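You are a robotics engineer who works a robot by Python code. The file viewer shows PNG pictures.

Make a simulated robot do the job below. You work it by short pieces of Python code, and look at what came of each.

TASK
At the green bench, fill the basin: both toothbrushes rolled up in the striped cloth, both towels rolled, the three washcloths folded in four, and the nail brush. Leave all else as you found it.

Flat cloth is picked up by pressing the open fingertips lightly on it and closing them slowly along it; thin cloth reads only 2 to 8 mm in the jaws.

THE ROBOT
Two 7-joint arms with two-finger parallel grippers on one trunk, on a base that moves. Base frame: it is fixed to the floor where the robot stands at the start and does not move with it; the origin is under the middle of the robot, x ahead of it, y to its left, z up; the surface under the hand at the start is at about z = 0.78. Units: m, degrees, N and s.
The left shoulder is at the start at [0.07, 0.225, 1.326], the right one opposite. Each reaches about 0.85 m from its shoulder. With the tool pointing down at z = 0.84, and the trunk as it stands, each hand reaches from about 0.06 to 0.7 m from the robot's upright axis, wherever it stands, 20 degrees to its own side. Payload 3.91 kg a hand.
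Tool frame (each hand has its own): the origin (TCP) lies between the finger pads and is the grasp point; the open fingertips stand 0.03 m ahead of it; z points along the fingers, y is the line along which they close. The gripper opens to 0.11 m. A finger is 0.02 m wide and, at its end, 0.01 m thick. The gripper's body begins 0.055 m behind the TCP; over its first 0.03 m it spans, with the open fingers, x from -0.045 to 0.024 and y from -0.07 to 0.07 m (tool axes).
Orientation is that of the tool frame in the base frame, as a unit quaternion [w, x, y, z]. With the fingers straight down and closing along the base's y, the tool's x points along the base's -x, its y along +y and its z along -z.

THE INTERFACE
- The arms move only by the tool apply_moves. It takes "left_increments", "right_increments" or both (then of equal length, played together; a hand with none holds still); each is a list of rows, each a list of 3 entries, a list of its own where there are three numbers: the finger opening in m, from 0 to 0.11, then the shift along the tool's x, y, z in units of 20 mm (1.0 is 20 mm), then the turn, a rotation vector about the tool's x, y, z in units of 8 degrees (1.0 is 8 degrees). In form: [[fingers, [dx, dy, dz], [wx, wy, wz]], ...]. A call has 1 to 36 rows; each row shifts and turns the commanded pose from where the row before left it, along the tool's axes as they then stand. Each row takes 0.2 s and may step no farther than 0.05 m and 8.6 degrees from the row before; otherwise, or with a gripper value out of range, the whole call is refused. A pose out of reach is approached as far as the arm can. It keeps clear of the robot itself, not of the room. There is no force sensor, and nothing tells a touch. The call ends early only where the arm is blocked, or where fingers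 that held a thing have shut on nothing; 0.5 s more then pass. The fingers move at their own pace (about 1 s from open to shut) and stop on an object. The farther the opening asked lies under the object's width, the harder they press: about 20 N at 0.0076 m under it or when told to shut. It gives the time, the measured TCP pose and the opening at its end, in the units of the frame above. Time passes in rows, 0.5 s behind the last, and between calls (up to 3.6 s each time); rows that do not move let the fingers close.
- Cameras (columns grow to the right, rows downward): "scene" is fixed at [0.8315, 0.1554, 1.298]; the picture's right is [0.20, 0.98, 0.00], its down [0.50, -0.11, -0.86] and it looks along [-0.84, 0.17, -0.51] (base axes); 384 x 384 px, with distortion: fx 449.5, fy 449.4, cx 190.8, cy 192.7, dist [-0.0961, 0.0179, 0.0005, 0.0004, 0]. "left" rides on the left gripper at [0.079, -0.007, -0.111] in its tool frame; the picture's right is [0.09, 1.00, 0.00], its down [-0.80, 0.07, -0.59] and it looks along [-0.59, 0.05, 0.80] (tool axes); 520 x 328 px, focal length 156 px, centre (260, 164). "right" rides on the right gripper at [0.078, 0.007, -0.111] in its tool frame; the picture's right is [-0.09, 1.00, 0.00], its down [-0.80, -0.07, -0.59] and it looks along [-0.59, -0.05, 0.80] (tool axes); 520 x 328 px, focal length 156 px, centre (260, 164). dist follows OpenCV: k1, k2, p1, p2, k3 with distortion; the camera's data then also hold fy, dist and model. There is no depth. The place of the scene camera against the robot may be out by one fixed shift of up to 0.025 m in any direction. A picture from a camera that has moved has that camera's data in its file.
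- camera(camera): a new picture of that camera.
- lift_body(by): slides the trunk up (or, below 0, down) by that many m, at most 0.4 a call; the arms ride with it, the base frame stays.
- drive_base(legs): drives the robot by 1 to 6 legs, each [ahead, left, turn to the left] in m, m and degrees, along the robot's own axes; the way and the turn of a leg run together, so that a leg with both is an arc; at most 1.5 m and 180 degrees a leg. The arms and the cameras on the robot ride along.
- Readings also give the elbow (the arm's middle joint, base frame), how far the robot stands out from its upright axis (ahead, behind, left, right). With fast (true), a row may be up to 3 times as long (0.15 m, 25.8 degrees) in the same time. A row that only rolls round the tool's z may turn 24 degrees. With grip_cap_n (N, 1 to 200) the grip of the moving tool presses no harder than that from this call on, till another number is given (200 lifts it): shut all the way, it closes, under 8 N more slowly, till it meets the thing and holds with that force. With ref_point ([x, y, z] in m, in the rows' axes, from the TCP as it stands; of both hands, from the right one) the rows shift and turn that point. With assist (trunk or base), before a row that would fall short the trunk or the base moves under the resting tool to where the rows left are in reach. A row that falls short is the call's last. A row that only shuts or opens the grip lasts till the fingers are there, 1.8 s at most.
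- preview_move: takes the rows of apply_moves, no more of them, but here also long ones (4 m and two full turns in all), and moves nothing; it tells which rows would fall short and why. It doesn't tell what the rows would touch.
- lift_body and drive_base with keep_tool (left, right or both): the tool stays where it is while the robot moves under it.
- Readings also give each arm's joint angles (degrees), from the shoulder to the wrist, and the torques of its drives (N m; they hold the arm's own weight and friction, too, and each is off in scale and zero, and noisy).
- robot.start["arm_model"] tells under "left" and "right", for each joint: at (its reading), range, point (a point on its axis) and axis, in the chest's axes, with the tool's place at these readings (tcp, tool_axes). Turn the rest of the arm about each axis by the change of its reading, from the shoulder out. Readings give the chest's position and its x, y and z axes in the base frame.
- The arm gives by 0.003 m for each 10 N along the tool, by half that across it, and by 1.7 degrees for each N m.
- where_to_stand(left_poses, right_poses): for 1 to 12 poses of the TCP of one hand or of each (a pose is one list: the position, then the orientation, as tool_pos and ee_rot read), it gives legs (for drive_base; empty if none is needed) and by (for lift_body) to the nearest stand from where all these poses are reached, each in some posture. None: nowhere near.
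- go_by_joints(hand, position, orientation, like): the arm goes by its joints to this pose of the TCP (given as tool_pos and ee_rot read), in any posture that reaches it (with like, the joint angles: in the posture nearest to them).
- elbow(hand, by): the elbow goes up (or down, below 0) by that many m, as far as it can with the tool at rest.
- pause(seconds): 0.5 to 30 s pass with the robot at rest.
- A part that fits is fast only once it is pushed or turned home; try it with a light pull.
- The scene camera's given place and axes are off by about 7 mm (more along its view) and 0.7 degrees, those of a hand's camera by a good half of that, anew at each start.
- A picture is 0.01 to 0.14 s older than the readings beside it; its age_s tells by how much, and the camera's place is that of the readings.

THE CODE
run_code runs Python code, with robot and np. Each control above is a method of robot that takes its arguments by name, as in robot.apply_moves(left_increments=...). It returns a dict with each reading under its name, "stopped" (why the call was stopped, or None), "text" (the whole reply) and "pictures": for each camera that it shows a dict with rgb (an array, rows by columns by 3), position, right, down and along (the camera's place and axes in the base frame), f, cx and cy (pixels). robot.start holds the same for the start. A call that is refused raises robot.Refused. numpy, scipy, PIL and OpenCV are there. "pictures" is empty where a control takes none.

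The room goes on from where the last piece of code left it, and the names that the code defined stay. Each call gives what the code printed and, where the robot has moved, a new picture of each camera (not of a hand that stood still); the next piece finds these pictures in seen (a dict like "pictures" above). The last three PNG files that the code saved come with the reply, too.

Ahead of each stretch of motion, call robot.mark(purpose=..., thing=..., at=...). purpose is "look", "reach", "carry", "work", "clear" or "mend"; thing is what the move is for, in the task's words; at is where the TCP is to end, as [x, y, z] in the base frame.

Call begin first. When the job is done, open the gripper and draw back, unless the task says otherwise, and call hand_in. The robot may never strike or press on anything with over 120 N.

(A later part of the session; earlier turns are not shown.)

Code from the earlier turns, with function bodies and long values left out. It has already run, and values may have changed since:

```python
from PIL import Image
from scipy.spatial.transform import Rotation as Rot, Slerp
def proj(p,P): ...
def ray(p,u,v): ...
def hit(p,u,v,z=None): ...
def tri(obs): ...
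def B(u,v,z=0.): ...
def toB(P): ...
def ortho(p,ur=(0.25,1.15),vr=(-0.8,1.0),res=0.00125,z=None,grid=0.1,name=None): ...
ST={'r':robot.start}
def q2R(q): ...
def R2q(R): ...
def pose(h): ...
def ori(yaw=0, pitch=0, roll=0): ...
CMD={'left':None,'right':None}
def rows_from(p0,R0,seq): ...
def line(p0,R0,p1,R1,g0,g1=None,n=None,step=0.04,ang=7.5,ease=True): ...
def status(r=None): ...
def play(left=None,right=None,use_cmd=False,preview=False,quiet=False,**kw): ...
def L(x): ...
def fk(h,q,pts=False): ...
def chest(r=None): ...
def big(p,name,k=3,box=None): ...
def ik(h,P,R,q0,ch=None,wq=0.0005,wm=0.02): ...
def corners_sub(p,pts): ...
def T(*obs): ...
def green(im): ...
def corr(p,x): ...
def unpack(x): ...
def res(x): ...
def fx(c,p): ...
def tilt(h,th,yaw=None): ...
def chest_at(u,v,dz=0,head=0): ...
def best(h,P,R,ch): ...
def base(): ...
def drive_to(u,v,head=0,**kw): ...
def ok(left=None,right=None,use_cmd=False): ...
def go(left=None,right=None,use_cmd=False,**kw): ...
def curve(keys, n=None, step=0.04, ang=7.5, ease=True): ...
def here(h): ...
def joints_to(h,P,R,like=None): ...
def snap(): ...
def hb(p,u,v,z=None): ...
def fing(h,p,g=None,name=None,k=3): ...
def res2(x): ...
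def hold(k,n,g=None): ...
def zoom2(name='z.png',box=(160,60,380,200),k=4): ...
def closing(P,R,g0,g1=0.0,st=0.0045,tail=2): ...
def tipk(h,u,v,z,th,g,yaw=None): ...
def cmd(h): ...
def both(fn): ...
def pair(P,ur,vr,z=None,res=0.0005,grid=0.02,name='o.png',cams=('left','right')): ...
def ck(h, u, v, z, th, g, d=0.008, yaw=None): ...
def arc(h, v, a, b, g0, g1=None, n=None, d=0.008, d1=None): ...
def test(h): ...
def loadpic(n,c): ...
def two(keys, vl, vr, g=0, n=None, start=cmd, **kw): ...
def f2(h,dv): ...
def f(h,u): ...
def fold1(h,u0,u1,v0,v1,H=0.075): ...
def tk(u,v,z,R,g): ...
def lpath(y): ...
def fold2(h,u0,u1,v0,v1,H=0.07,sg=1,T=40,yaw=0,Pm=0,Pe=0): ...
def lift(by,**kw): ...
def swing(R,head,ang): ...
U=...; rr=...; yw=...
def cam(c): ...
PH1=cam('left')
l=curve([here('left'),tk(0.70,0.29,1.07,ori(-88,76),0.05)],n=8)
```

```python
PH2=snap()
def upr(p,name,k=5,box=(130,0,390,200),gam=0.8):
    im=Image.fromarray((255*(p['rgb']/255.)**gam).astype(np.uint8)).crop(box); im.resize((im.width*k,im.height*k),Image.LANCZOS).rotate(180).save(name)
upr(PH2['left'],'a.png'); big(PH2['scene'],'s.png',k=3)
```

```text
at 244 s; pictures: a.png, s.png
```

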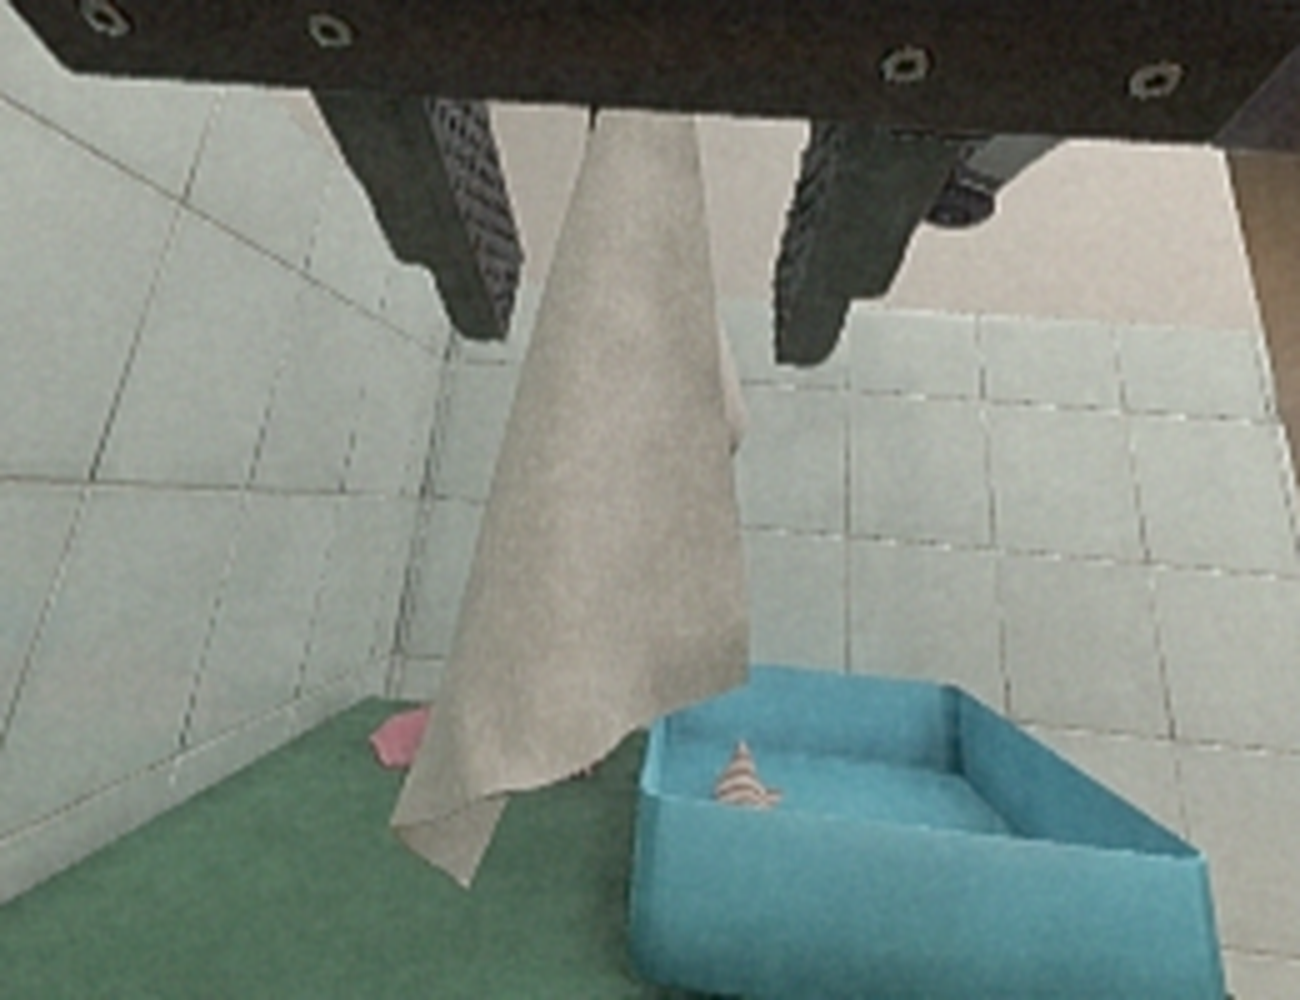

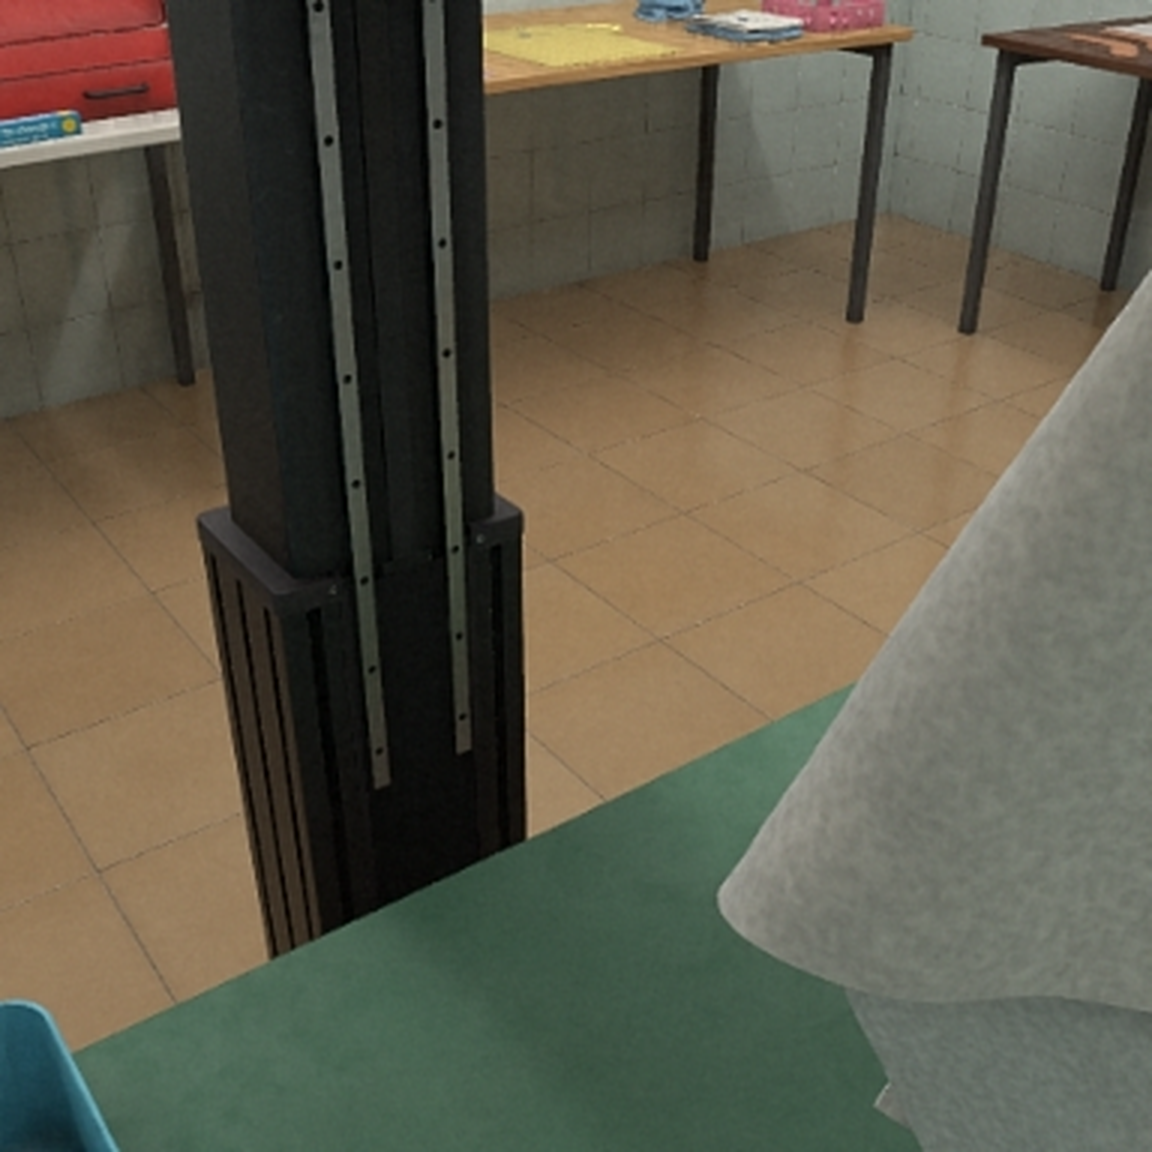

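```python
A=pose('right')[0]+pose('right')[1].apply([0,0,0.025]); print('A',toB(A))
C=T((PH1,262,138.7),(PH2['left'],296.4,22.6)); print(np.linalg.norm(C-A))
F=T((PH1,271.5,147),(PH2['left'],311.6,34.4)); print(np.linalg.norm(F-A))
D=T((PH2['left'],240,64),(PH2['scene'],877/3,1103/3)); print(np.linalg.norm(D-A))
E=T((PH2['left'],241,115),(PH2['scene'],720/3,900/3)); print(np.linalg.norm(E-A))
big(cam('right'),'a.png',k=4,box=(220,0,520,200))
```

```text
A [0.72649193 0.04379717 1.32255836]
[0.7634 0.0834 0.8956] [array([-0.3,  0.6]), array([ 0.7, -1.6])]
0.4303380900913246
[0.781  0.1282 0.9283] [array([ 0.1, -0.2]), array([-0.3,  0.4])]
0.40684514964888724
[0.6586 0.0398 0.9648] [array([ 0.4, -0.2]), array([-0.7, -1. ])]
0.364193740194811
[ 0.657  -0.0285  1.0821] [array([-0.8,  0.6]), array([1.8, 4.3])]
0.26052552934051276
at 248 s; pictures: a.png
```

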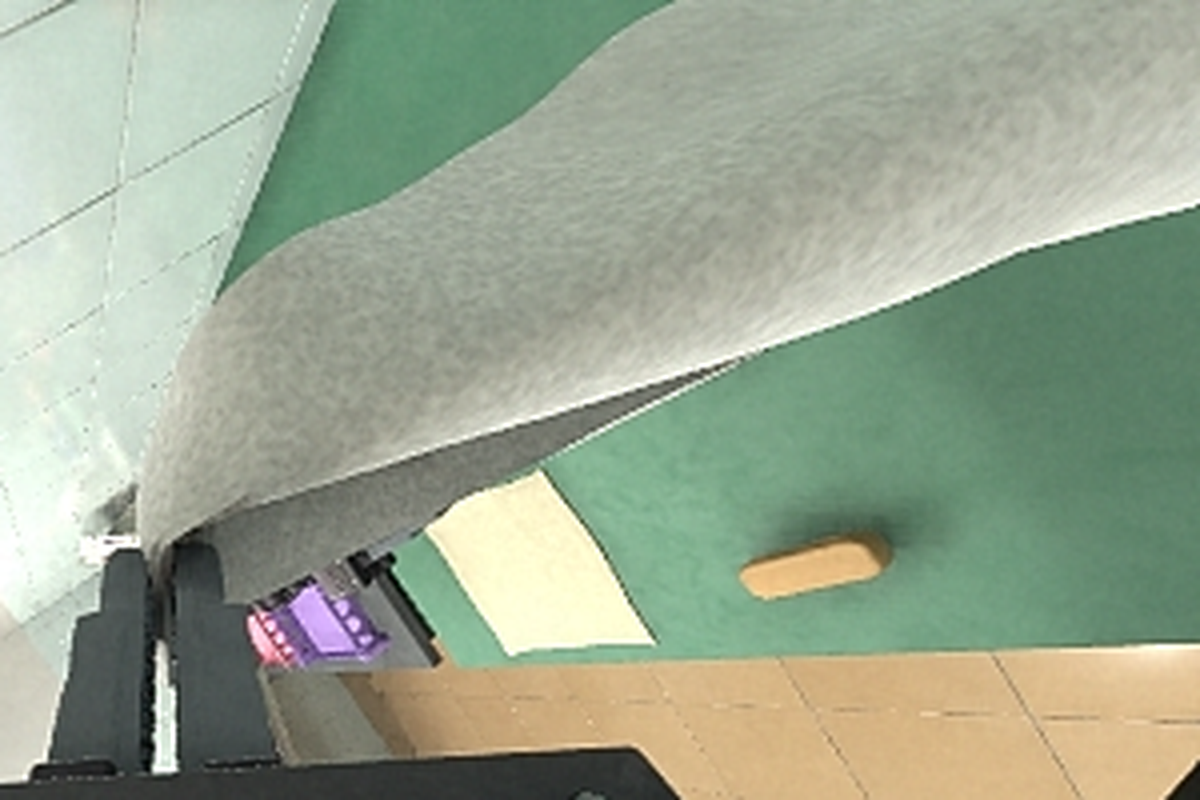

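```python
robot.mark(purpose='work',thing='turn the hanging white towel toward the left hand',at=L(B(0.76,0.0,1.30)))
Rn=Rot.from_euler('z',np.radians(-65))*swing(ori(130),60,55)
rr=curve([here('right'),tk(0.785,-0.01,1.28,Rn,0)],n=16)
l=curve([here('left'),tk(0.665,0.22,1.04,ori(-68,76),0.05)],n=16)
r=go(l,rr)
r=robot.pause(seconds=1.0); ST['r']=r
```

```text
left uvz [0.6542 0.2473 1.0471] z-axis [ 0.36 -0.9  -0.24] y-axis [ 0.93  0.38 -0.01] w 0.0508 j [-21.2, 41.8, -8.5, 109.2, -44.8, 19.0, 15.9]
right uvz [ 0.7607 -0.0074  1.2968] z-axis [ 0.82 -0.07 -0.57] y-axis [-0.5   0.39 -0.77] w 0.0046 j [124.4, 35.4, -111.2, 136.4, -83.9, -34.8, 126.9]
t 251.8 base uv [0.283 0.133] head 0.1 chest z 1.4238 stopped None
at 253 s; pictures: scene, right, left
```

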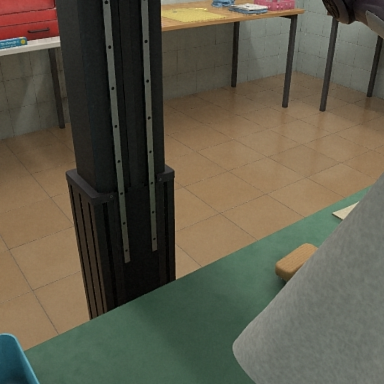

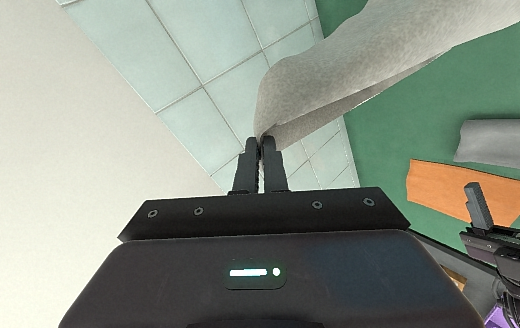

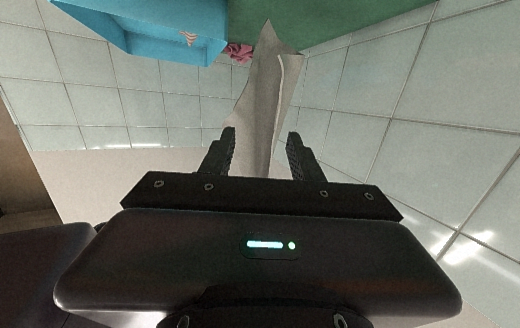

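```python
PH3={c:cam(c) for c in ('left','scene')}; upr(PH3['left'],'a.png')
```

```text
at 255 s; pictures: a.png
```

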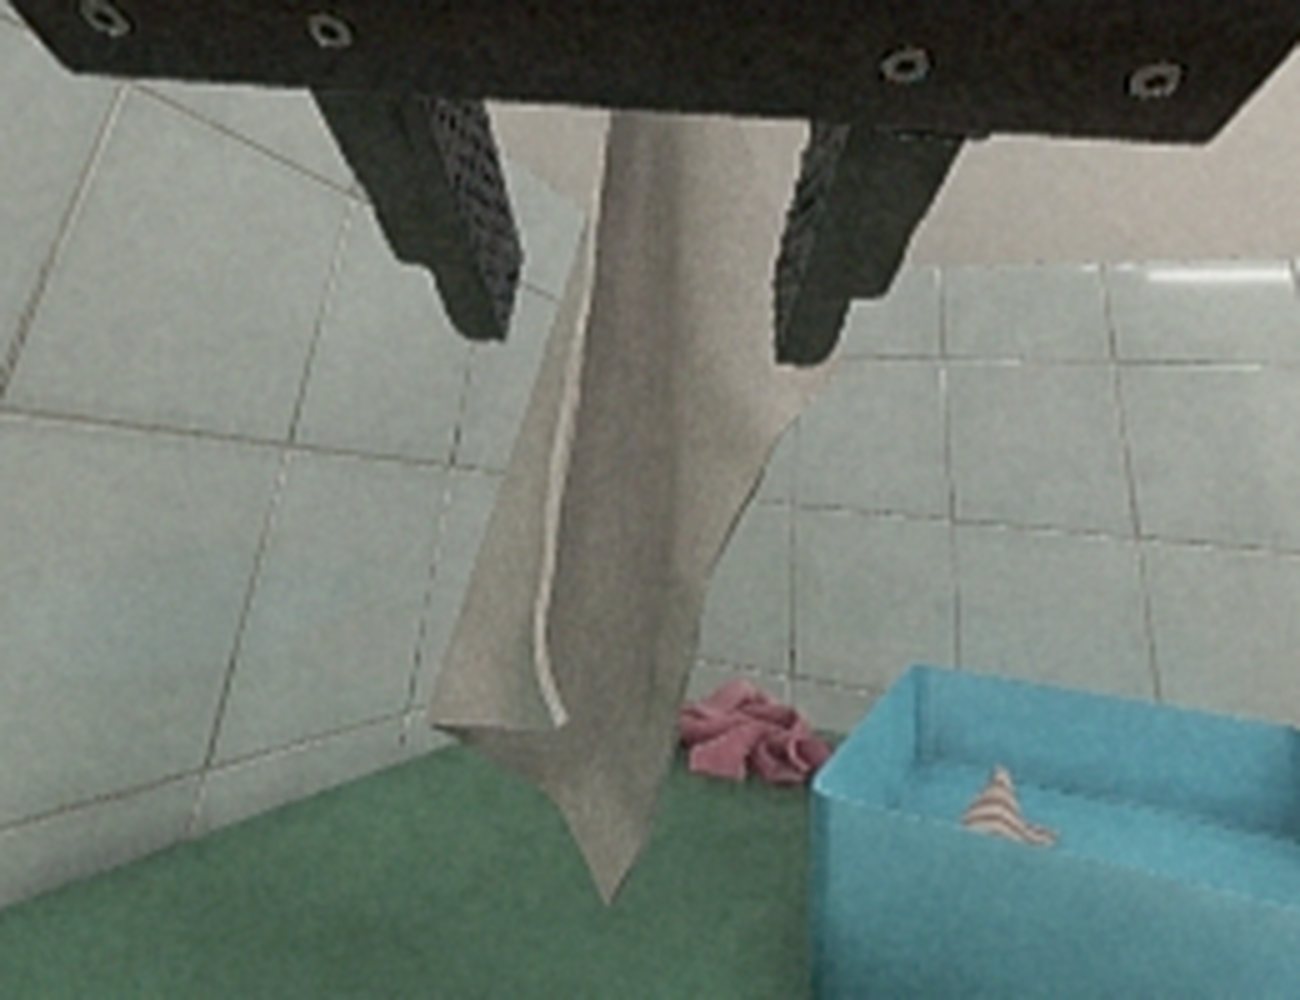

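```python
PH3['right']=cam('right'); big(PH3['right'],'a.png',k=6,box=(300,0,520,140))
A=pose('right')[0]+pose('right')[1].apply([0,0,0.025]); print('A',toB(A))
p=PH3['left']
def at_dist(p,u,v,A,dist):
    d=ray(p,u,v); o=p['position']-A; b=o@d; c=o@o-dist**2; disc=b*b-c
    return [toB(p['position']+t*d).round(3) for t in (-b-np.sqrt(disc),-b+np.sqrt(disc))] if disc>0 else None
for dist in (0.355,0.364,0.372): print(at_dist(p,277.6,56,A,dist))
print('pred',proj(p,B(0.749,0.051,0.925)),proj(PH3['right'],B(0.749,0.051,0.925)))
print(at_dist(p,303.5,55.5,A,0.407),at_dist(p,268.2,19,A,0.43))
```

```text
A [ 0.78119184 -0.00929481  1.28219614]
None
[array([0.741, 0.088, 0.934]), array([0.763, 0.046, 0.923])]
[array([0.716, 0.137, 0.946]), array([ 0.788, -0.003,  0.91 ])]
pred [272.10872019  55.28208775] [461.74621977  42.72184574]
[array([0.692, 0.231, 0.966]), array([ 0.88 , -0.035,  0.888])] [array([0.655, 0.235, 0.952]), array([ 0.758, -0.003,  0.853])]
at 255 s; pictures: a.png
```

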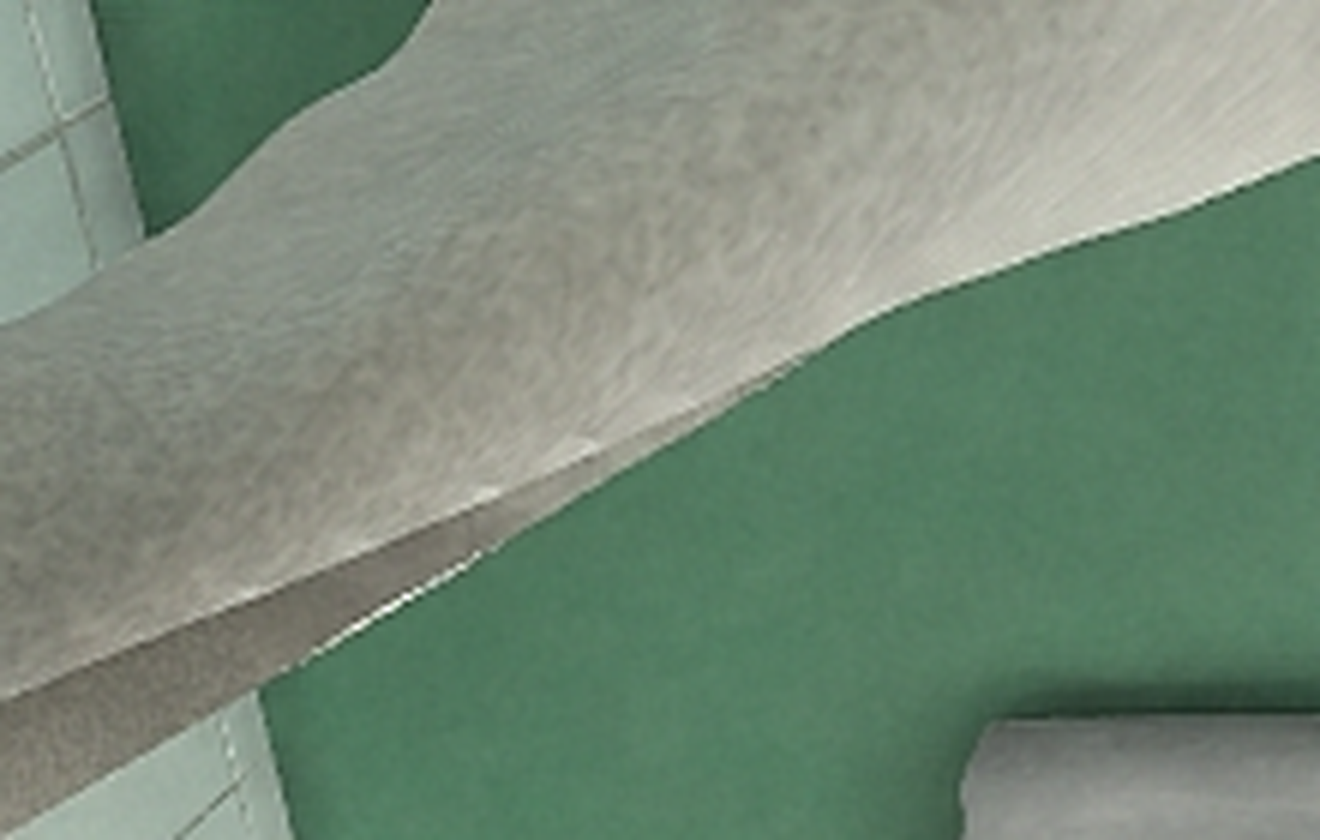

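```python
robot.mark(purpose='reach',thing='second corner of the white towel',at=L(B(0.765,0.045,0.95)))
l=curve([here('left'),tk(0.728,0.12,0.955,ori(-62,78),0.055)],n=8)
r=go(l)
```

```text
left uvz [0.7148 0.1475 0.961 ] z-axis [ 0.46 -0.86 -0.21] y-axis [0.88 0.47 0.  ] w 0.0537 j [-5.3, 23.0, -25.4, 85.8, -36.0, 14.0, 3.4]
right uvz [ 0.7609 -0.0084  1.2964] z-axis [ 0.82 -0.07 -0.57] y-axis [-0.51  0.39 -0.77] w 0.0046 j [124.3, 35.5, -111.1, 136.5, -84.0, -34.8, 126.8]
t 257.8 base uv [0.283 0.133] head 0.1 chest z 1.4237 stopped None
at 258 s; pictures: scene, left
```

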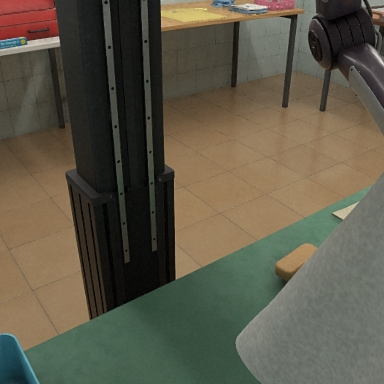

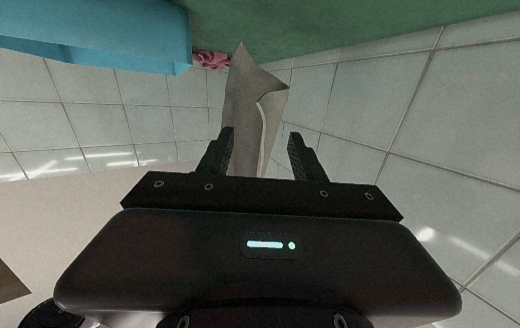

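```python
PH4=cam('left'); upr(PH4,'a.png')
```

```text
at 258 s; pictures: a.png
```

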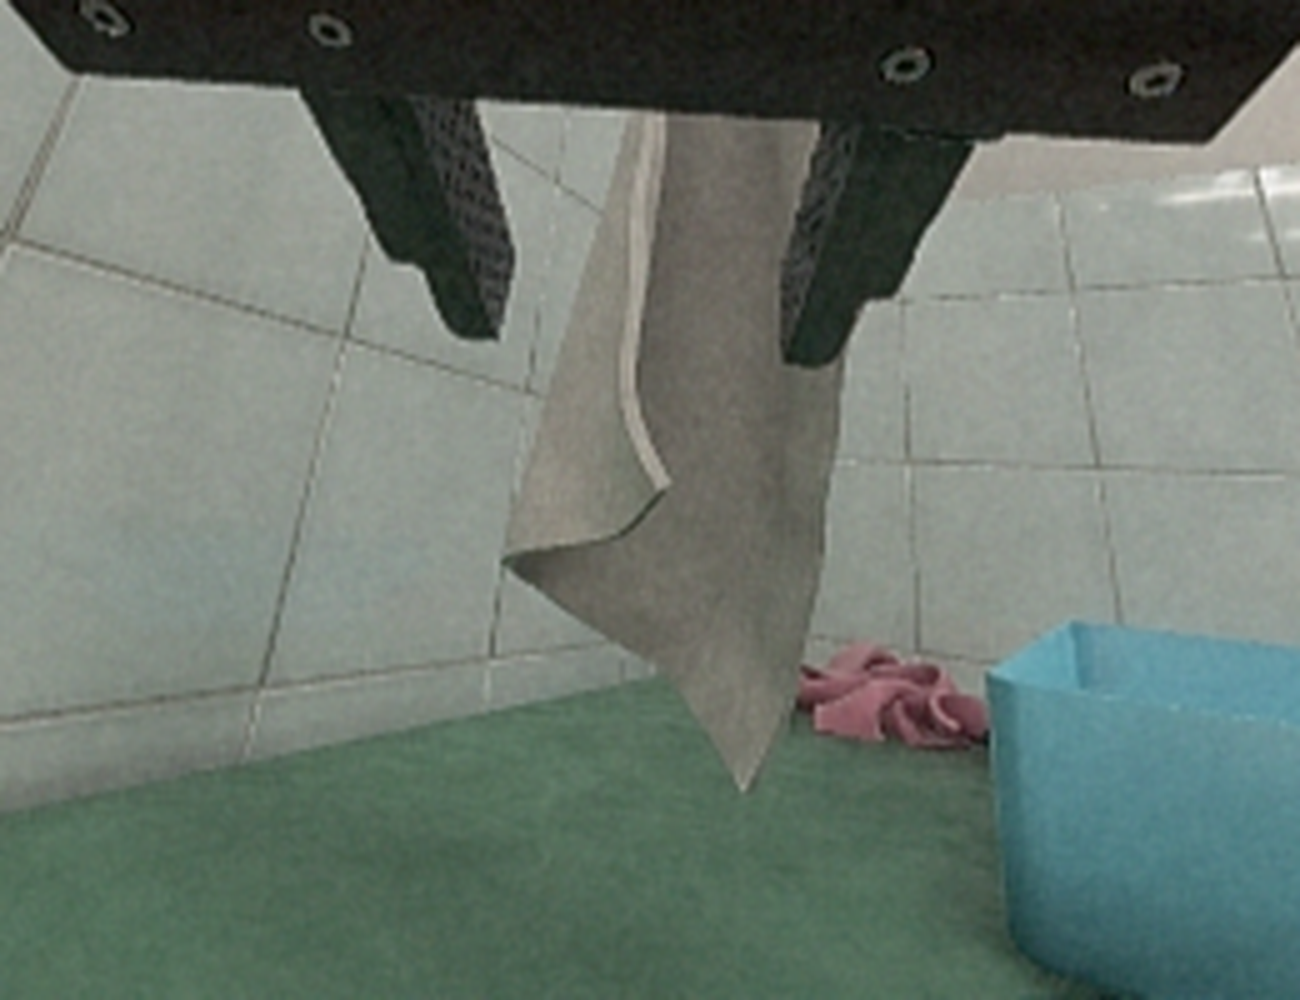

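```python
def ux(x,y,k=5,box=(130,0,390,200)): return (box[2]-x/k-0.5,box[3]-y/k-0.5)
D=T((PH3['left'],*ux(562,722)),(PH4,*ux(662,487)))
T((PH3['left'],*ux(432,724)),(PH4,*ux(505,560)))
T((PH3['left'],*ux(609,905)),(PH4,*ux(744,793)))
T((PH3['left'],*ux(541,630)),(PH4,*ux(627,375)))
print(np.linalg.norm(D-A))
```

```text
[0.7566 0.056  0.9243] [array([-0.1, -0. ]), array([0.1, 0. ])]
[0.8496 0.0033 0.8987] [array([-0.5,  0.2]), array([ 0.6, -0.1])]
[ 0.7716 -0.0397  0.8369] [array([-0.6, -0.2]), array([0.8, 0.2])]
[0.7671 0.0618 0.9533] [array([-0., -0.]), array([0., 0.])]
0.3646541453613093
at 258 s; pictures: none, as the robot has not moved
```

```python
l=curve([here('left'),tk(0.756,0.072,0.952,ori(-48,78),0.05),tk(0.792,0.036,0.947,ori(-45,78),0.045)],n=9)
l+=closing(*l[-1],st=0.012,tail=2)
r=go(l)
```

```text
left uvz [0.7706 0.0558 0.9545] z-axis [ 0.69 -0.69 -0.2 ] y-axis [0.71 0.71 0.  ] w 0.0043 j [-3.3, 3.6, -28.9, 76.7, -16.3, 6.2, -3.7]
right uvz [ 0.7608 -0.0091  1.2964] z-axis [ 0.82 -0.07 -0.57] y-axis [-0.51  0.39 -0.77] w 0.0046 j [124.3, 35.5, -111.1, 136.5, -84.0, -34.8, 126.8]
t 266.7 base uv [0.283 0.133] head 0.1 chest z 1.4237 stopped None
at 267 s; pictures: scene, left
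```

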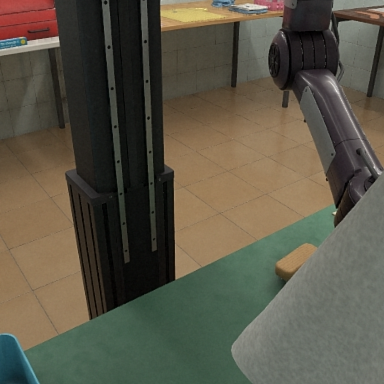

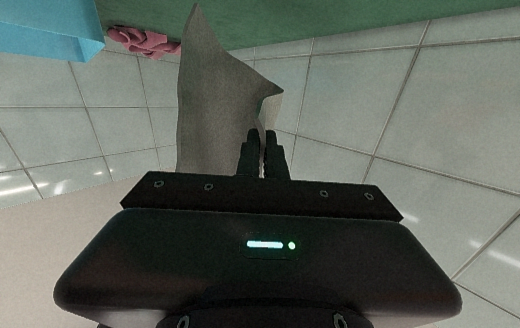

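```python
OL=np.array([-0.01,0,0.0]); OR_=np.array([0,0,0.025])
def gp(h,P,R): return P+R.apply(OL if h=='left' else OR_)
print(toB(gp('left',*pose('left'))),toB(gp('right',*pose('right'))),np.linalg.norm(gp('left',*pose('left'))-gp('right',*pose('right'))))
def gk(h,u,v,z,R,g=0): return (B(u,v,z)-R.apply(OL if h=='left' else OR_),R,g)
for bu,bv,dz in ((0.2,0.05,0.1),(0.22,0.05,0.1),(0.2,0.05,0.03)):
    print(bu,bv,dz)
    for h,ks in (('left',[(0.47,0.2,1.07,ori(0,15)),(0.47,0.1,0.93,ori(0,10,15)),(0.47,-0.04,0.825,ori(0,5,25))]),('right',[(0.795,0.2,1.07,ori(75,50)),(0.795,0.1,0.93,ori(75,45)),(0.795,-0.05,0.80,ori(70,35))])):
        q=ST['r'][h+'_joint angles']; s=''
        for k in ks:
            P,R,_=gk(h,*k); q,e,a,m=ik(h,P,R,q,chest_at(bu,bv,dz)); s+=f' m{m:.0f} e{e:.3f} {q.round(0).astype(int).tolist()}'
        print('  ',h,s)
```

```text
[0.77204875 0.05441009 0.96429659] [ 0.78126535 -0.01080138  1.28211374] 0.32456929150870534
0.2 0.05 0.1
   left  m0 e0.000 [-38, -6, 0, 144, -70, -94, 65] m17 e0.000 [6, 25, -70, 109, -1, -98, 73] m10 e0.000 [14, -13, -76, 53, -4, -91, 79]
   right  m35 e0.000 [64, 12, -78, 63, -40, 3, 53] m36 e0.000 [53, 13, -77, 46, -40, 10, 34] m12 e0.000 [52, 5, -123, 14, -9, 38, 65]
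0.22 0.05 0.1
   left  m0 e0.006 [-39, -10, 2, 144, -84, -95, 75] m17 e0.000 [6, 27, -73, 110, -2, -98, 76] m11 e0.000 [12, -12, -78, 55, -3, -92, 80]
   right  m37 e0.000 [62, 14, -77, 69, -40, -1, 54] m40 e0.000 [50, 17, -74, 54, -40, 5, 34] m24 e0.000 [51, 13, -97, 26, -28, 25, 38]
0.2 0.05 0.03
   left  m0 e0.035 [-30, -23, -4, 144, -70, -115, 54] m7 e0.000 [5, 25, -67, 120, 0, -108, 69] m11 e0.000 [14, -7, -77, 71, 3, -104, 73]
   right  m38 e0.000 [72, 15, -80, 70, -43, 4, 63] m41 e0.000 [59, 20, -77, 62, -43, 6, 44] m40 e0.000 [52, 22, -77, 42, -43, 10, 29]
at 267 s; pictures: none, as the robot has not moved
```

```python
QL=[[-10,40,-30,110,-40,-60,60],[60,60,-95,115,-65,-20,130],[0,20,-50,110,0,-95,60]]
for u0,bu,bv,dz in ((0.52,0.22,0.05,0.07),(0.55,0.25,0.05,0.07),(0.52,0.2,0.0,0.05),(0.55,0.25,0.0,0.1),(0.58,0.28,0.03,0.07),(0.58,0.28,0.13,0.07)):
    print(u0,bu,bv,dz)
    for h,ks in (('left',[(u0,0.19,1.05,ori(0,25)),(u0,0.1,0.93,ori(0,15,15)),(u0,-0.04,0.825,ori(0,5,25))]),('right',[(u0+0.32,0.19,1.05,ori(70,50)),(u0+0.32,0.1,0.93,ori(70,45)),(u0+0.32,-0.05,0.80,ori(60,40))])):
        for q in ([ST['r'][h+'_joint angles']] if h=='right' else QL[:2]):
            s=''
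            for k in ks:
                P,R,_=gk(h,*k); q,e,a,m=ik(h,P,R,q,chest_at(bu,bv,dz)); s+=f' m{m:.0f} e{e:.3f} {q.round(0).astype(int).tolist()}'
            print('  ',h,s)
```

```text
0.52 0.22 0.05 0.07
   left  m0 e0.000 [-27, 27, -15, 144, -54, -85, 85] m15 e0.000 [11, 26, -71, 112, -2, -100, 74] m11 e0.000 [16, -12, -73, 57, -2, -95, 74]
   left  m0 e0.007 [52, 53, -86, 142, -84, -59, 172] m0 e0.021 [46, 23, -93, 105, -84, -60, 172] m11 e0.000 [16, -12, -73, 57, -3, -95, 75]
   right  m35 e0.000 [65, 12, -77, 62, -40, 1, 56] m37 e0.000 [56, 14, -75, 49, -40, 6, 40] m25 e0.000 [51, 14, -91, 27, -24, 23, 45]
0.55 0.25 0.05 0.07
   left  m0 e0.000 [-27, 27, -15, 144, -54, -85, 85] m15 e0.000 [11, 26, -71, 112, -2, -100, 74] m11 e0.000 [16, -12, -73, 57, -2, -95, 74]
   left  m0 e0.007 [52, 53, -86, 142, -84, -59, 172] m0 e0.021 [46, 23, -93, 105, -84, -60, 172] m11 e0.000 [16, -12, -73, 57, -3, -95, 75]
   right  m35 e0.000 [65, 12, -77, 62, -40, 1, 56] m37 e0.000 [56, 14, -75, 49, -40, 6, 40] m25 e0.000 [51, 14, -91, 27, -24, 23, 45]
0.52 0.2 0.0 0.05
   left  m0 e0.005 [-28, -18, 16, 144, -84, -88, 60] m17 e0.000 [5, 33, -60, 118, -1, -98, 65] m16 e0.000 [15, -2, -71, 71, 2, -99, 67]
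   left  m0 e0.005 [57, 62, -82, 144, -84, -50, 167] m0 e0.017 [54, 31, -96, 112, -84, -53, 172] m0 e0.005 [52, -22, -115, 47, -84, -29, 172]
   right  m24 e0.000 [71, 1, -83, 49, -38, 6, 60] m27 e0.000 [62, 4, -82, 39, -38, 10, 46] m22 e0.000 [55, 7, -100, 24, -21, 23, 55]
0.55 0.25 0.0 0.1
   left  m2 e0.000 [-16, 59, -25, 142, -52, -67, 111] m24 e0.000 [7, 34, -68, 112, -2, -91, 74] m19 e0.000 [14, -4, -73, 61, -4, -92, 75]
   left  m3 e0.000 [6, 66, -47, 141, -56, -65, 127] m24 e0.000 [7, 34, -68, 112, -2, -91, 74] m19 e0.000 [14, -4, -73, 61, -4, -92, 75]
   right  m24 e0.000 [64, 1, -82, 49, -35, 3, 55] m25 e0.000 [57, 2, -85, 35, -33, 12, 44] m6 e0.005 [48, -1, -123, 8, 0, 32, 78]
0.58 0.28 0.03 0.07
   left  m0 e0.000 [-29, 17, -4, 144, -74, -83, 90] m17 e0.000 [9, 30, -69, 114, -2, -98, 73] m16 e0.000 [15, -7, -73, 62, -1, -96, 73]
   left  m0 e0.004 [54, 56, -87, 143, -84, -58, 172] m0 e0.019 [46, 26, -94, 108, -84, -60, 172] m16 e0.000 [15, -7, -73, 62, -2, -96, 73]
   right  m31 e0.000 [65, 8, -78, 59, -39, 1, 56] m34 e0.000 [56, 11, -76, 47, -39, 6, 41] m25 e0.000 [51, 12, -91, 27, -24, 21, 46]
0.58 0.28 0.13 0.07
   left  m7 e0.000 [-6, 29, -45, 137, -37, -97, 88] m12 e0.000 [15, 12, -76, 100, 0, -103, 77] m0 e0.015 [18, -23, -74, 44, -4, -89, 78]
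   left  m0 e0.019 [48, 39, -84, 135, -84, -63, 172] m0 e0.028 [45, 8, -93, 92, -84, -60, 172] m0 e0.015 [18, -23, -74, 44, -4, -89, 78]
   right  m46 e0.000 [66, 25, -81, 71, -38, 6, 58] m42 e0.000 [55, 24, -74, 54, -42, 10, 38] m22 e0.000 [52, 19, -99, 24, -20, 33, 48]
at 267 s; pictures: none, as the robot has not moved
```

```python
def taut(keysL,keysR,n,Lmax,ease=True):
    # keys: (grip point uvz, R); both hands follow, and the spacing is held at Lmax
    from scipy.interpolate import PchipInterpolator
    out={}
    for h,ks in (('left',keysL),('right',keysR)):
        P0,R0,_=cmd(h); pts=[toB(gp(h,P0,R0))]+[np.array(k[0]) for k in ks]; Rs=Rot.concatenate([R0]+[k[1] for k in ks]); s=np.linspace(0,1,len(pts))
        t=np.arange(1,n+1)/n
        if ease: t=0.6*t+0.4*(3*t*t-2*t**3)
        t=np.clip(t,0,1); out[h]=(PchipInterpolator(s,pts)(t),Slerp(s,Rs)(t))
    a,b=out['left'][0],out['right'][0]; m=(a+b)/2; d=(a-b); d/=np.linalg.norm(d,axis=1)[:,None]
    Ls=np.broadcast_to(Lmax,(n,))[:,None]
    a,b=m+d*Ls/2,m-d*Ls/2
    return [gk('left',*a[i],out['left'][1][i]) for i in range(n)],[gk('right',*b[i],out['right'][1][i]) for i in range(n)]
robot.mark(purpose='work',thing='spread the white towel between the hands',at=L(B(0.62,0.24,1.1)))
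CMD['right']=None
l,rr=taut([((0.69,0.17,1.03),ori(-45,62)),((0.63,0.25,1.12),ori(-42,42))],[((0.84,0.0,1.25),Rot.from_euler('z',np.radians(-35))*swing(ori(120),60,55)),((0.86,0.02,1.13),ori(50,55))],18,0.321)
r=go(l,rr,use_cmd=True)
```

```text
left uvz [0.6259 0.2541 1.1125] z-axis [ 0.5  -0.45 -0.74] y-axis [0.67 0.74 0.  ] w 0.0043 j [-25.4, 40.4, -0.1, 143.3, -56.3, -40.2, 56.7]
right uvz [0.8456 0.0063 1.1447] z-axis [ 0.53  0.62 -0.58] y-axis [-0.76  0.65 -0.  ] w 0.0046 j [92.1, 59.6, -117.6, 107.9, -10.1, -1.7, 82.6]
t 271.5 base uv [0.283 0.133] head 0.1 chest z 1.4236 stopped None
at 272 s; pictures: scene, right, left
```

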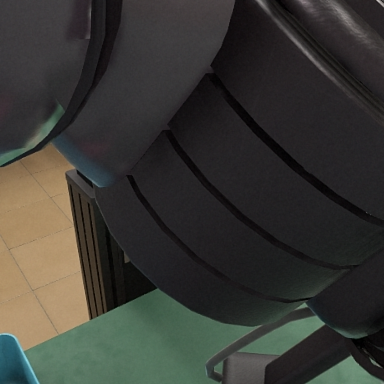

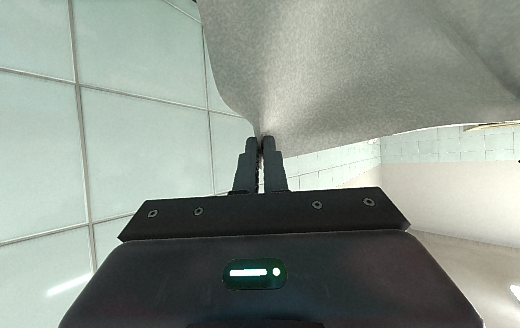

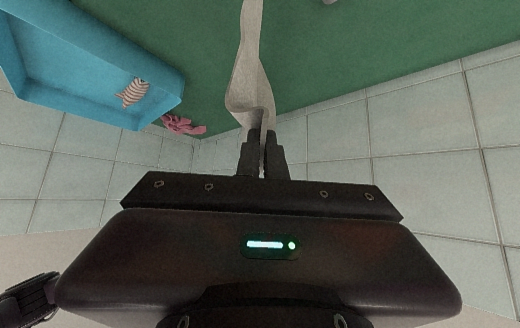

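```python
robot.mark(purpose='carry',thing='lay the white towel flat on the bench',at=L(B(0.55,-0.04,0.83)))
r=drive_to(0.24,0.02)
def lay(u0,pl,rl,zend=0.822):
    l1,r1=taut([((u0+0.01,0.185,1.085),ori(-15,pl,rl))],[((u0+0.325,0.10,1.10),ori(58,52))],8,0.321)
    keep=dict(CMD); CMD['left']=l1[-1][:2]; CMD['right']=r1[-1][:2]
    l2,r2=taut([((u0,0.2,1.04),ori(0,pl,rl)),((u0,0.135,0.955),ori(0,pl-5,rl+5)),((u0,0.05,0.88),ori(0,pl-10,22)),((u0,-0.04,zend),ori(0,8,25))],
               [((u0+0.32,0.2,1.05),ori(65,50)),((u0+0.32,0.13,0.955),ori(65,48)),((u0+0.32,0.04,0.87),ori(60,46)),((u0+0.32,-0.055,0.803),ori(55,45))],24,0.321)
    CMD.update(keep); return l1+l2,r1+r2
for a in ((0.55,25,10),(0.55,35,10),(0.535,25,15),(0.57,30,10)):
    print(a,ok(*lay(*a)))
```

```text
left uvz [0.584  0.1407 1.1134] z-axis [ 0.5  -0.45 -0.74] y-axis [0.67 0.74 0.  ] w 0.0043 j [-24.8, 40.5, -0.3, 143.3, -56.9, -40.4, 57.5]
right uvz [ 0.8026 -0.1077  1.1444] z-axis [ 0.53  0.62 -0.57] y-axis [-0.76  0.65  0.  ] w 0.0046 j [93.1, 59.2, -119.2, 107.7, -9.3, -1.2, 83.3]
t 274.4 base uv [0.241 0.021] head 0.2 chest z 1.4238 stopped None
PREVIEW: left hand would fall short: row 4, 5, 6, 7, 9 (row 4: joint 4, 5 at its end (1 is at the shoulder); short by 0.01 m and 6.0 degrees; the last pose is in reach with the trunk moved by -0.05 m; with assist the robot looks for a place from which the rows are in reach)
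right hand would fall short: row 32 (row 32: the arm is stretched; short by 0.01 m and 0.0 degrees; the last pose is in reach with the trunk moved by -0.1 m; with assist the robot looks for a place from which the rows are in reach)
(0.55, 25, 10) False
PREVIEW: left hand would fall short: row 3, 4, 5, 6, 7, 8, 9, 10, 11, 12, 13, 14, 15, 16, 17, 18, 19, 20, 21, 22, 23, 24, 25, 26, 27, 28, 29, 30, 31, 32 (row 3: the arm would meet the robot's body; short by 0.008 m and 4.0 degrees; the last pose is in reach with the trunk moved by -0.05 m; with assist the robot looks for a place from which the rows are in reach)
right hand would fall short: row 32 (row 32: the arm is stretched; short by 0.01 m and 0.0 degrees; the last pose is in reach with the trunk moved by -0.1 m; with assist the robot looks for a place from which the rows are in reach)
(0.55, 35, 10) False
PREVIEW: left hand would fall short: row 3, 4, 5, 6, 7, 8, 29 (row 3: joint 4, 5 at its end (1 is at the shoulder); short by 0.011 m and 5.0 degrees; another posture of the arm reaches the last pose; with assist the robot looks for a place from which the rows are in reach)
(0.535, 25, 15) False
PREVIEW: left hand would fall short: row 4, 5 (row 4: joint 4 at its end (1 is at the shoulder); short by 0.008 m and 5.0 degrees; the last pose is in reach with the trunk moved by -0.05 m; with assist the robot looks for a place from which the rows are in reach)
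right hand would fall short: row 28, 29, 30, 31, 32 (row 28: the arm is stretched; short by 0.01 m and 0.0 degrees; the last pose is in reach with the trunk moved by -0.1 m; with assist the robot looks for a place from which the rows are in reach)
(0.57, 30, 10) False
at 276 s; pictures: scene, right, left
```

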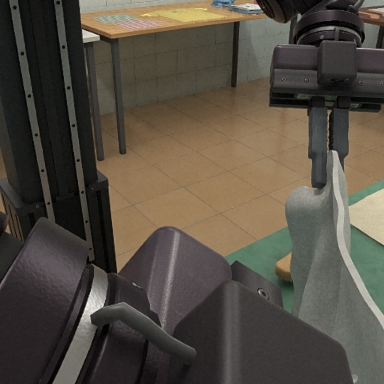

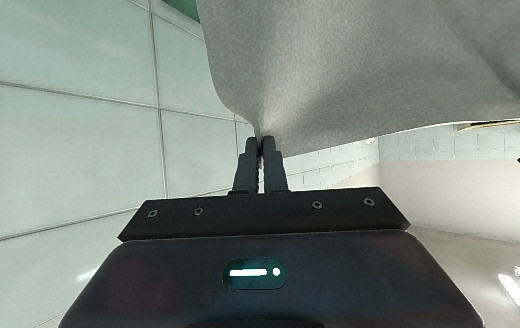

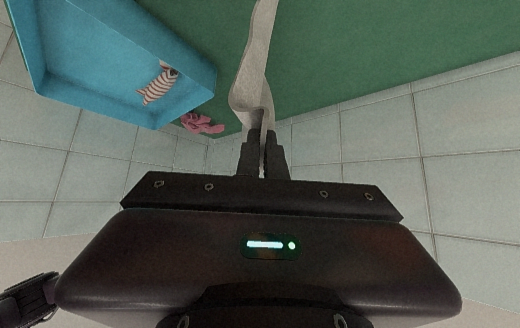

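```python
def lay(ua,ub,ya,pa,ra,zend=0.822):
    l1,r1=taut([((ua,0.185,1.068),ori(ya,pa,ra))],[((ua+0.32,0.185,1.08),ori(62,52))],10,0.321)
    keep=dict(CMD); CMD['left']=l1[-1][:2]; CMD['right']=r1[-1][:2]
    um=(ua+ub)/2
    l2,r2=taut([((ua,0.18,1.01),ori(ya*0.8,pa-3,ra+3)),((um,0.125,0.945),ori(ya*0.5,pa-8,ra+8)),((ub,0.045,0.875),ori(ya*0.2,16,22)),((ub,-0.04,zend),ori(0,10,25))],
               [((ua+0.32,0.18,1.02),ori(62,50)),((um+0.32,0.12,0.945),ori(60,50)),((ub+0.32,0.035,0.868),ori(55,50)),((ub+0.32,-0.055,0.803),ori(50,50))],22,0.321)
    CMD.update(keep); return l1,r1,l2,r2
for a in ((0.575,0.545,-25,32,10),(0.565,0.54,-30,30,15),(0.585,0.55,-20,30,8)):
    l1,r1,l2,r2=lay(*a); g_=ok(l1+l2,r1+r2); print(a,g_)
```

```text
PREVIEW: left hand would fall short: row 5, 6, 7, 8, 26, 27, 28, 29, 30, 31, 32 (row 5: joint 4 at its end (1 is at the shoulder); short by 0.008 m and 3.0 degrees; the last pose is in reach with the trunk moved by -0.05 m; with assist the robot looks for a place from which the rows are in reach)
(0.575, 0.545, -25, 32, 10) False
PREVIEW: left hand would fall short: row 4, 5, 6, 7, 8, 9, 27, 28, 29, 30, 31, 32 (row 4: the arm would meet the robot's body; short by 0.007 m and 2.0 degrees; another posture of the arm reaches the last pose; with assist the robot looks for a place from which the rows are in reach)
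(0.565, 0.54, -30, 30, 15) False
PREVIEW: left hand would fall short: row 32 (row 32: the arm would meet the robot's body; short by 0.007 m and 1.0 degrees; the last pose is in reach with the trunk moved by -0.05 m; with assist the robot looks for a place from which the rows are in reach)
(0.585, 0.55, -20, 30, 8) False
at 280 s; pictures: scene
```

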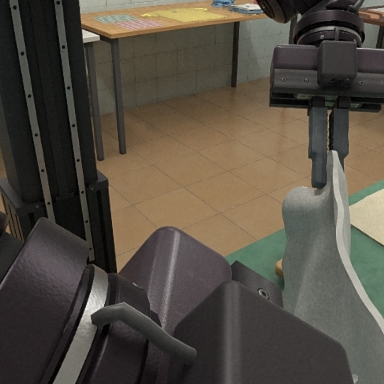

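```python
l1,r1,l2,r2=lay(0.585,0.55,-20,30,8)
r=go(l1+hold(l1[-1],1)+l2[:15],r1+hold(r1[-1],1)+r2[:15])
```

```text
left uvz [0.5407 0.0561 0.8827] z-axis [ 0.31  0.32 -0.9 ] y-axis [-0.01  0.94  0.33] w 0.0041 j [20.8, 19.4, -92.3, 93.2, 32.9, -93.1, 53.2]
right uvz [0.8608 0.0332 0.8952] z-axis [ 0.43  0.63 -0.64] y-axis [-0.83  0.56  0.  ] w 0.0046 j [59.4, 10.8, -116.6, 43.9, 2.3, 11.6, 79.3]
t 286.7 base uv [0.241 0.021] head 0.2 chest z 1.4243 stopped None
at 287 s; pictures: scene, right, left
```

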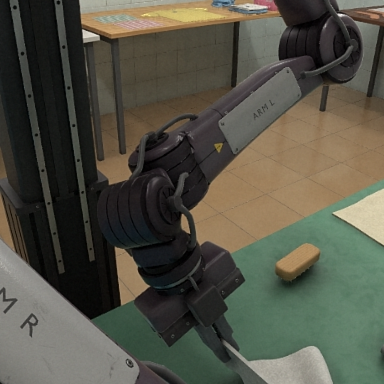

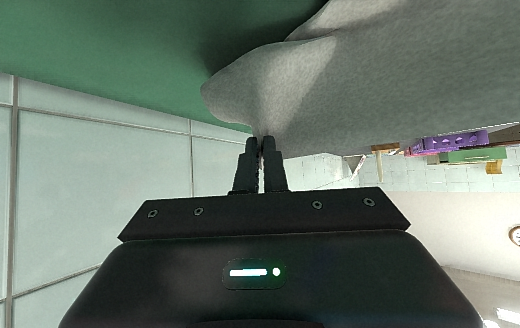

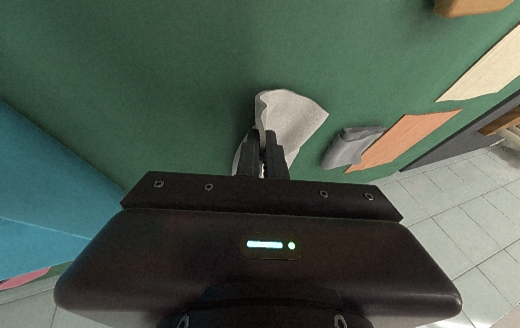

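```python
P=snap(); print(hb(P['left'],329,114),hb(P['left'],315,100),hb(P['left'],290,165)); big(seen['left'],'a.png',k=7,box=(200,70,400,190)); big(seen['right'],'b.png',k=4,box=(170,0,520,170)); big(seen['scene'],'s.png',k=6,box=(180,300,384,384))
```

```text
[0.598  0.2225 0.782 ] [0.5663 0.1798 0.782 ] [0.7418 0.1854 0.782 ]
at 287 s; pictures: a.png, b.png, s.png
```

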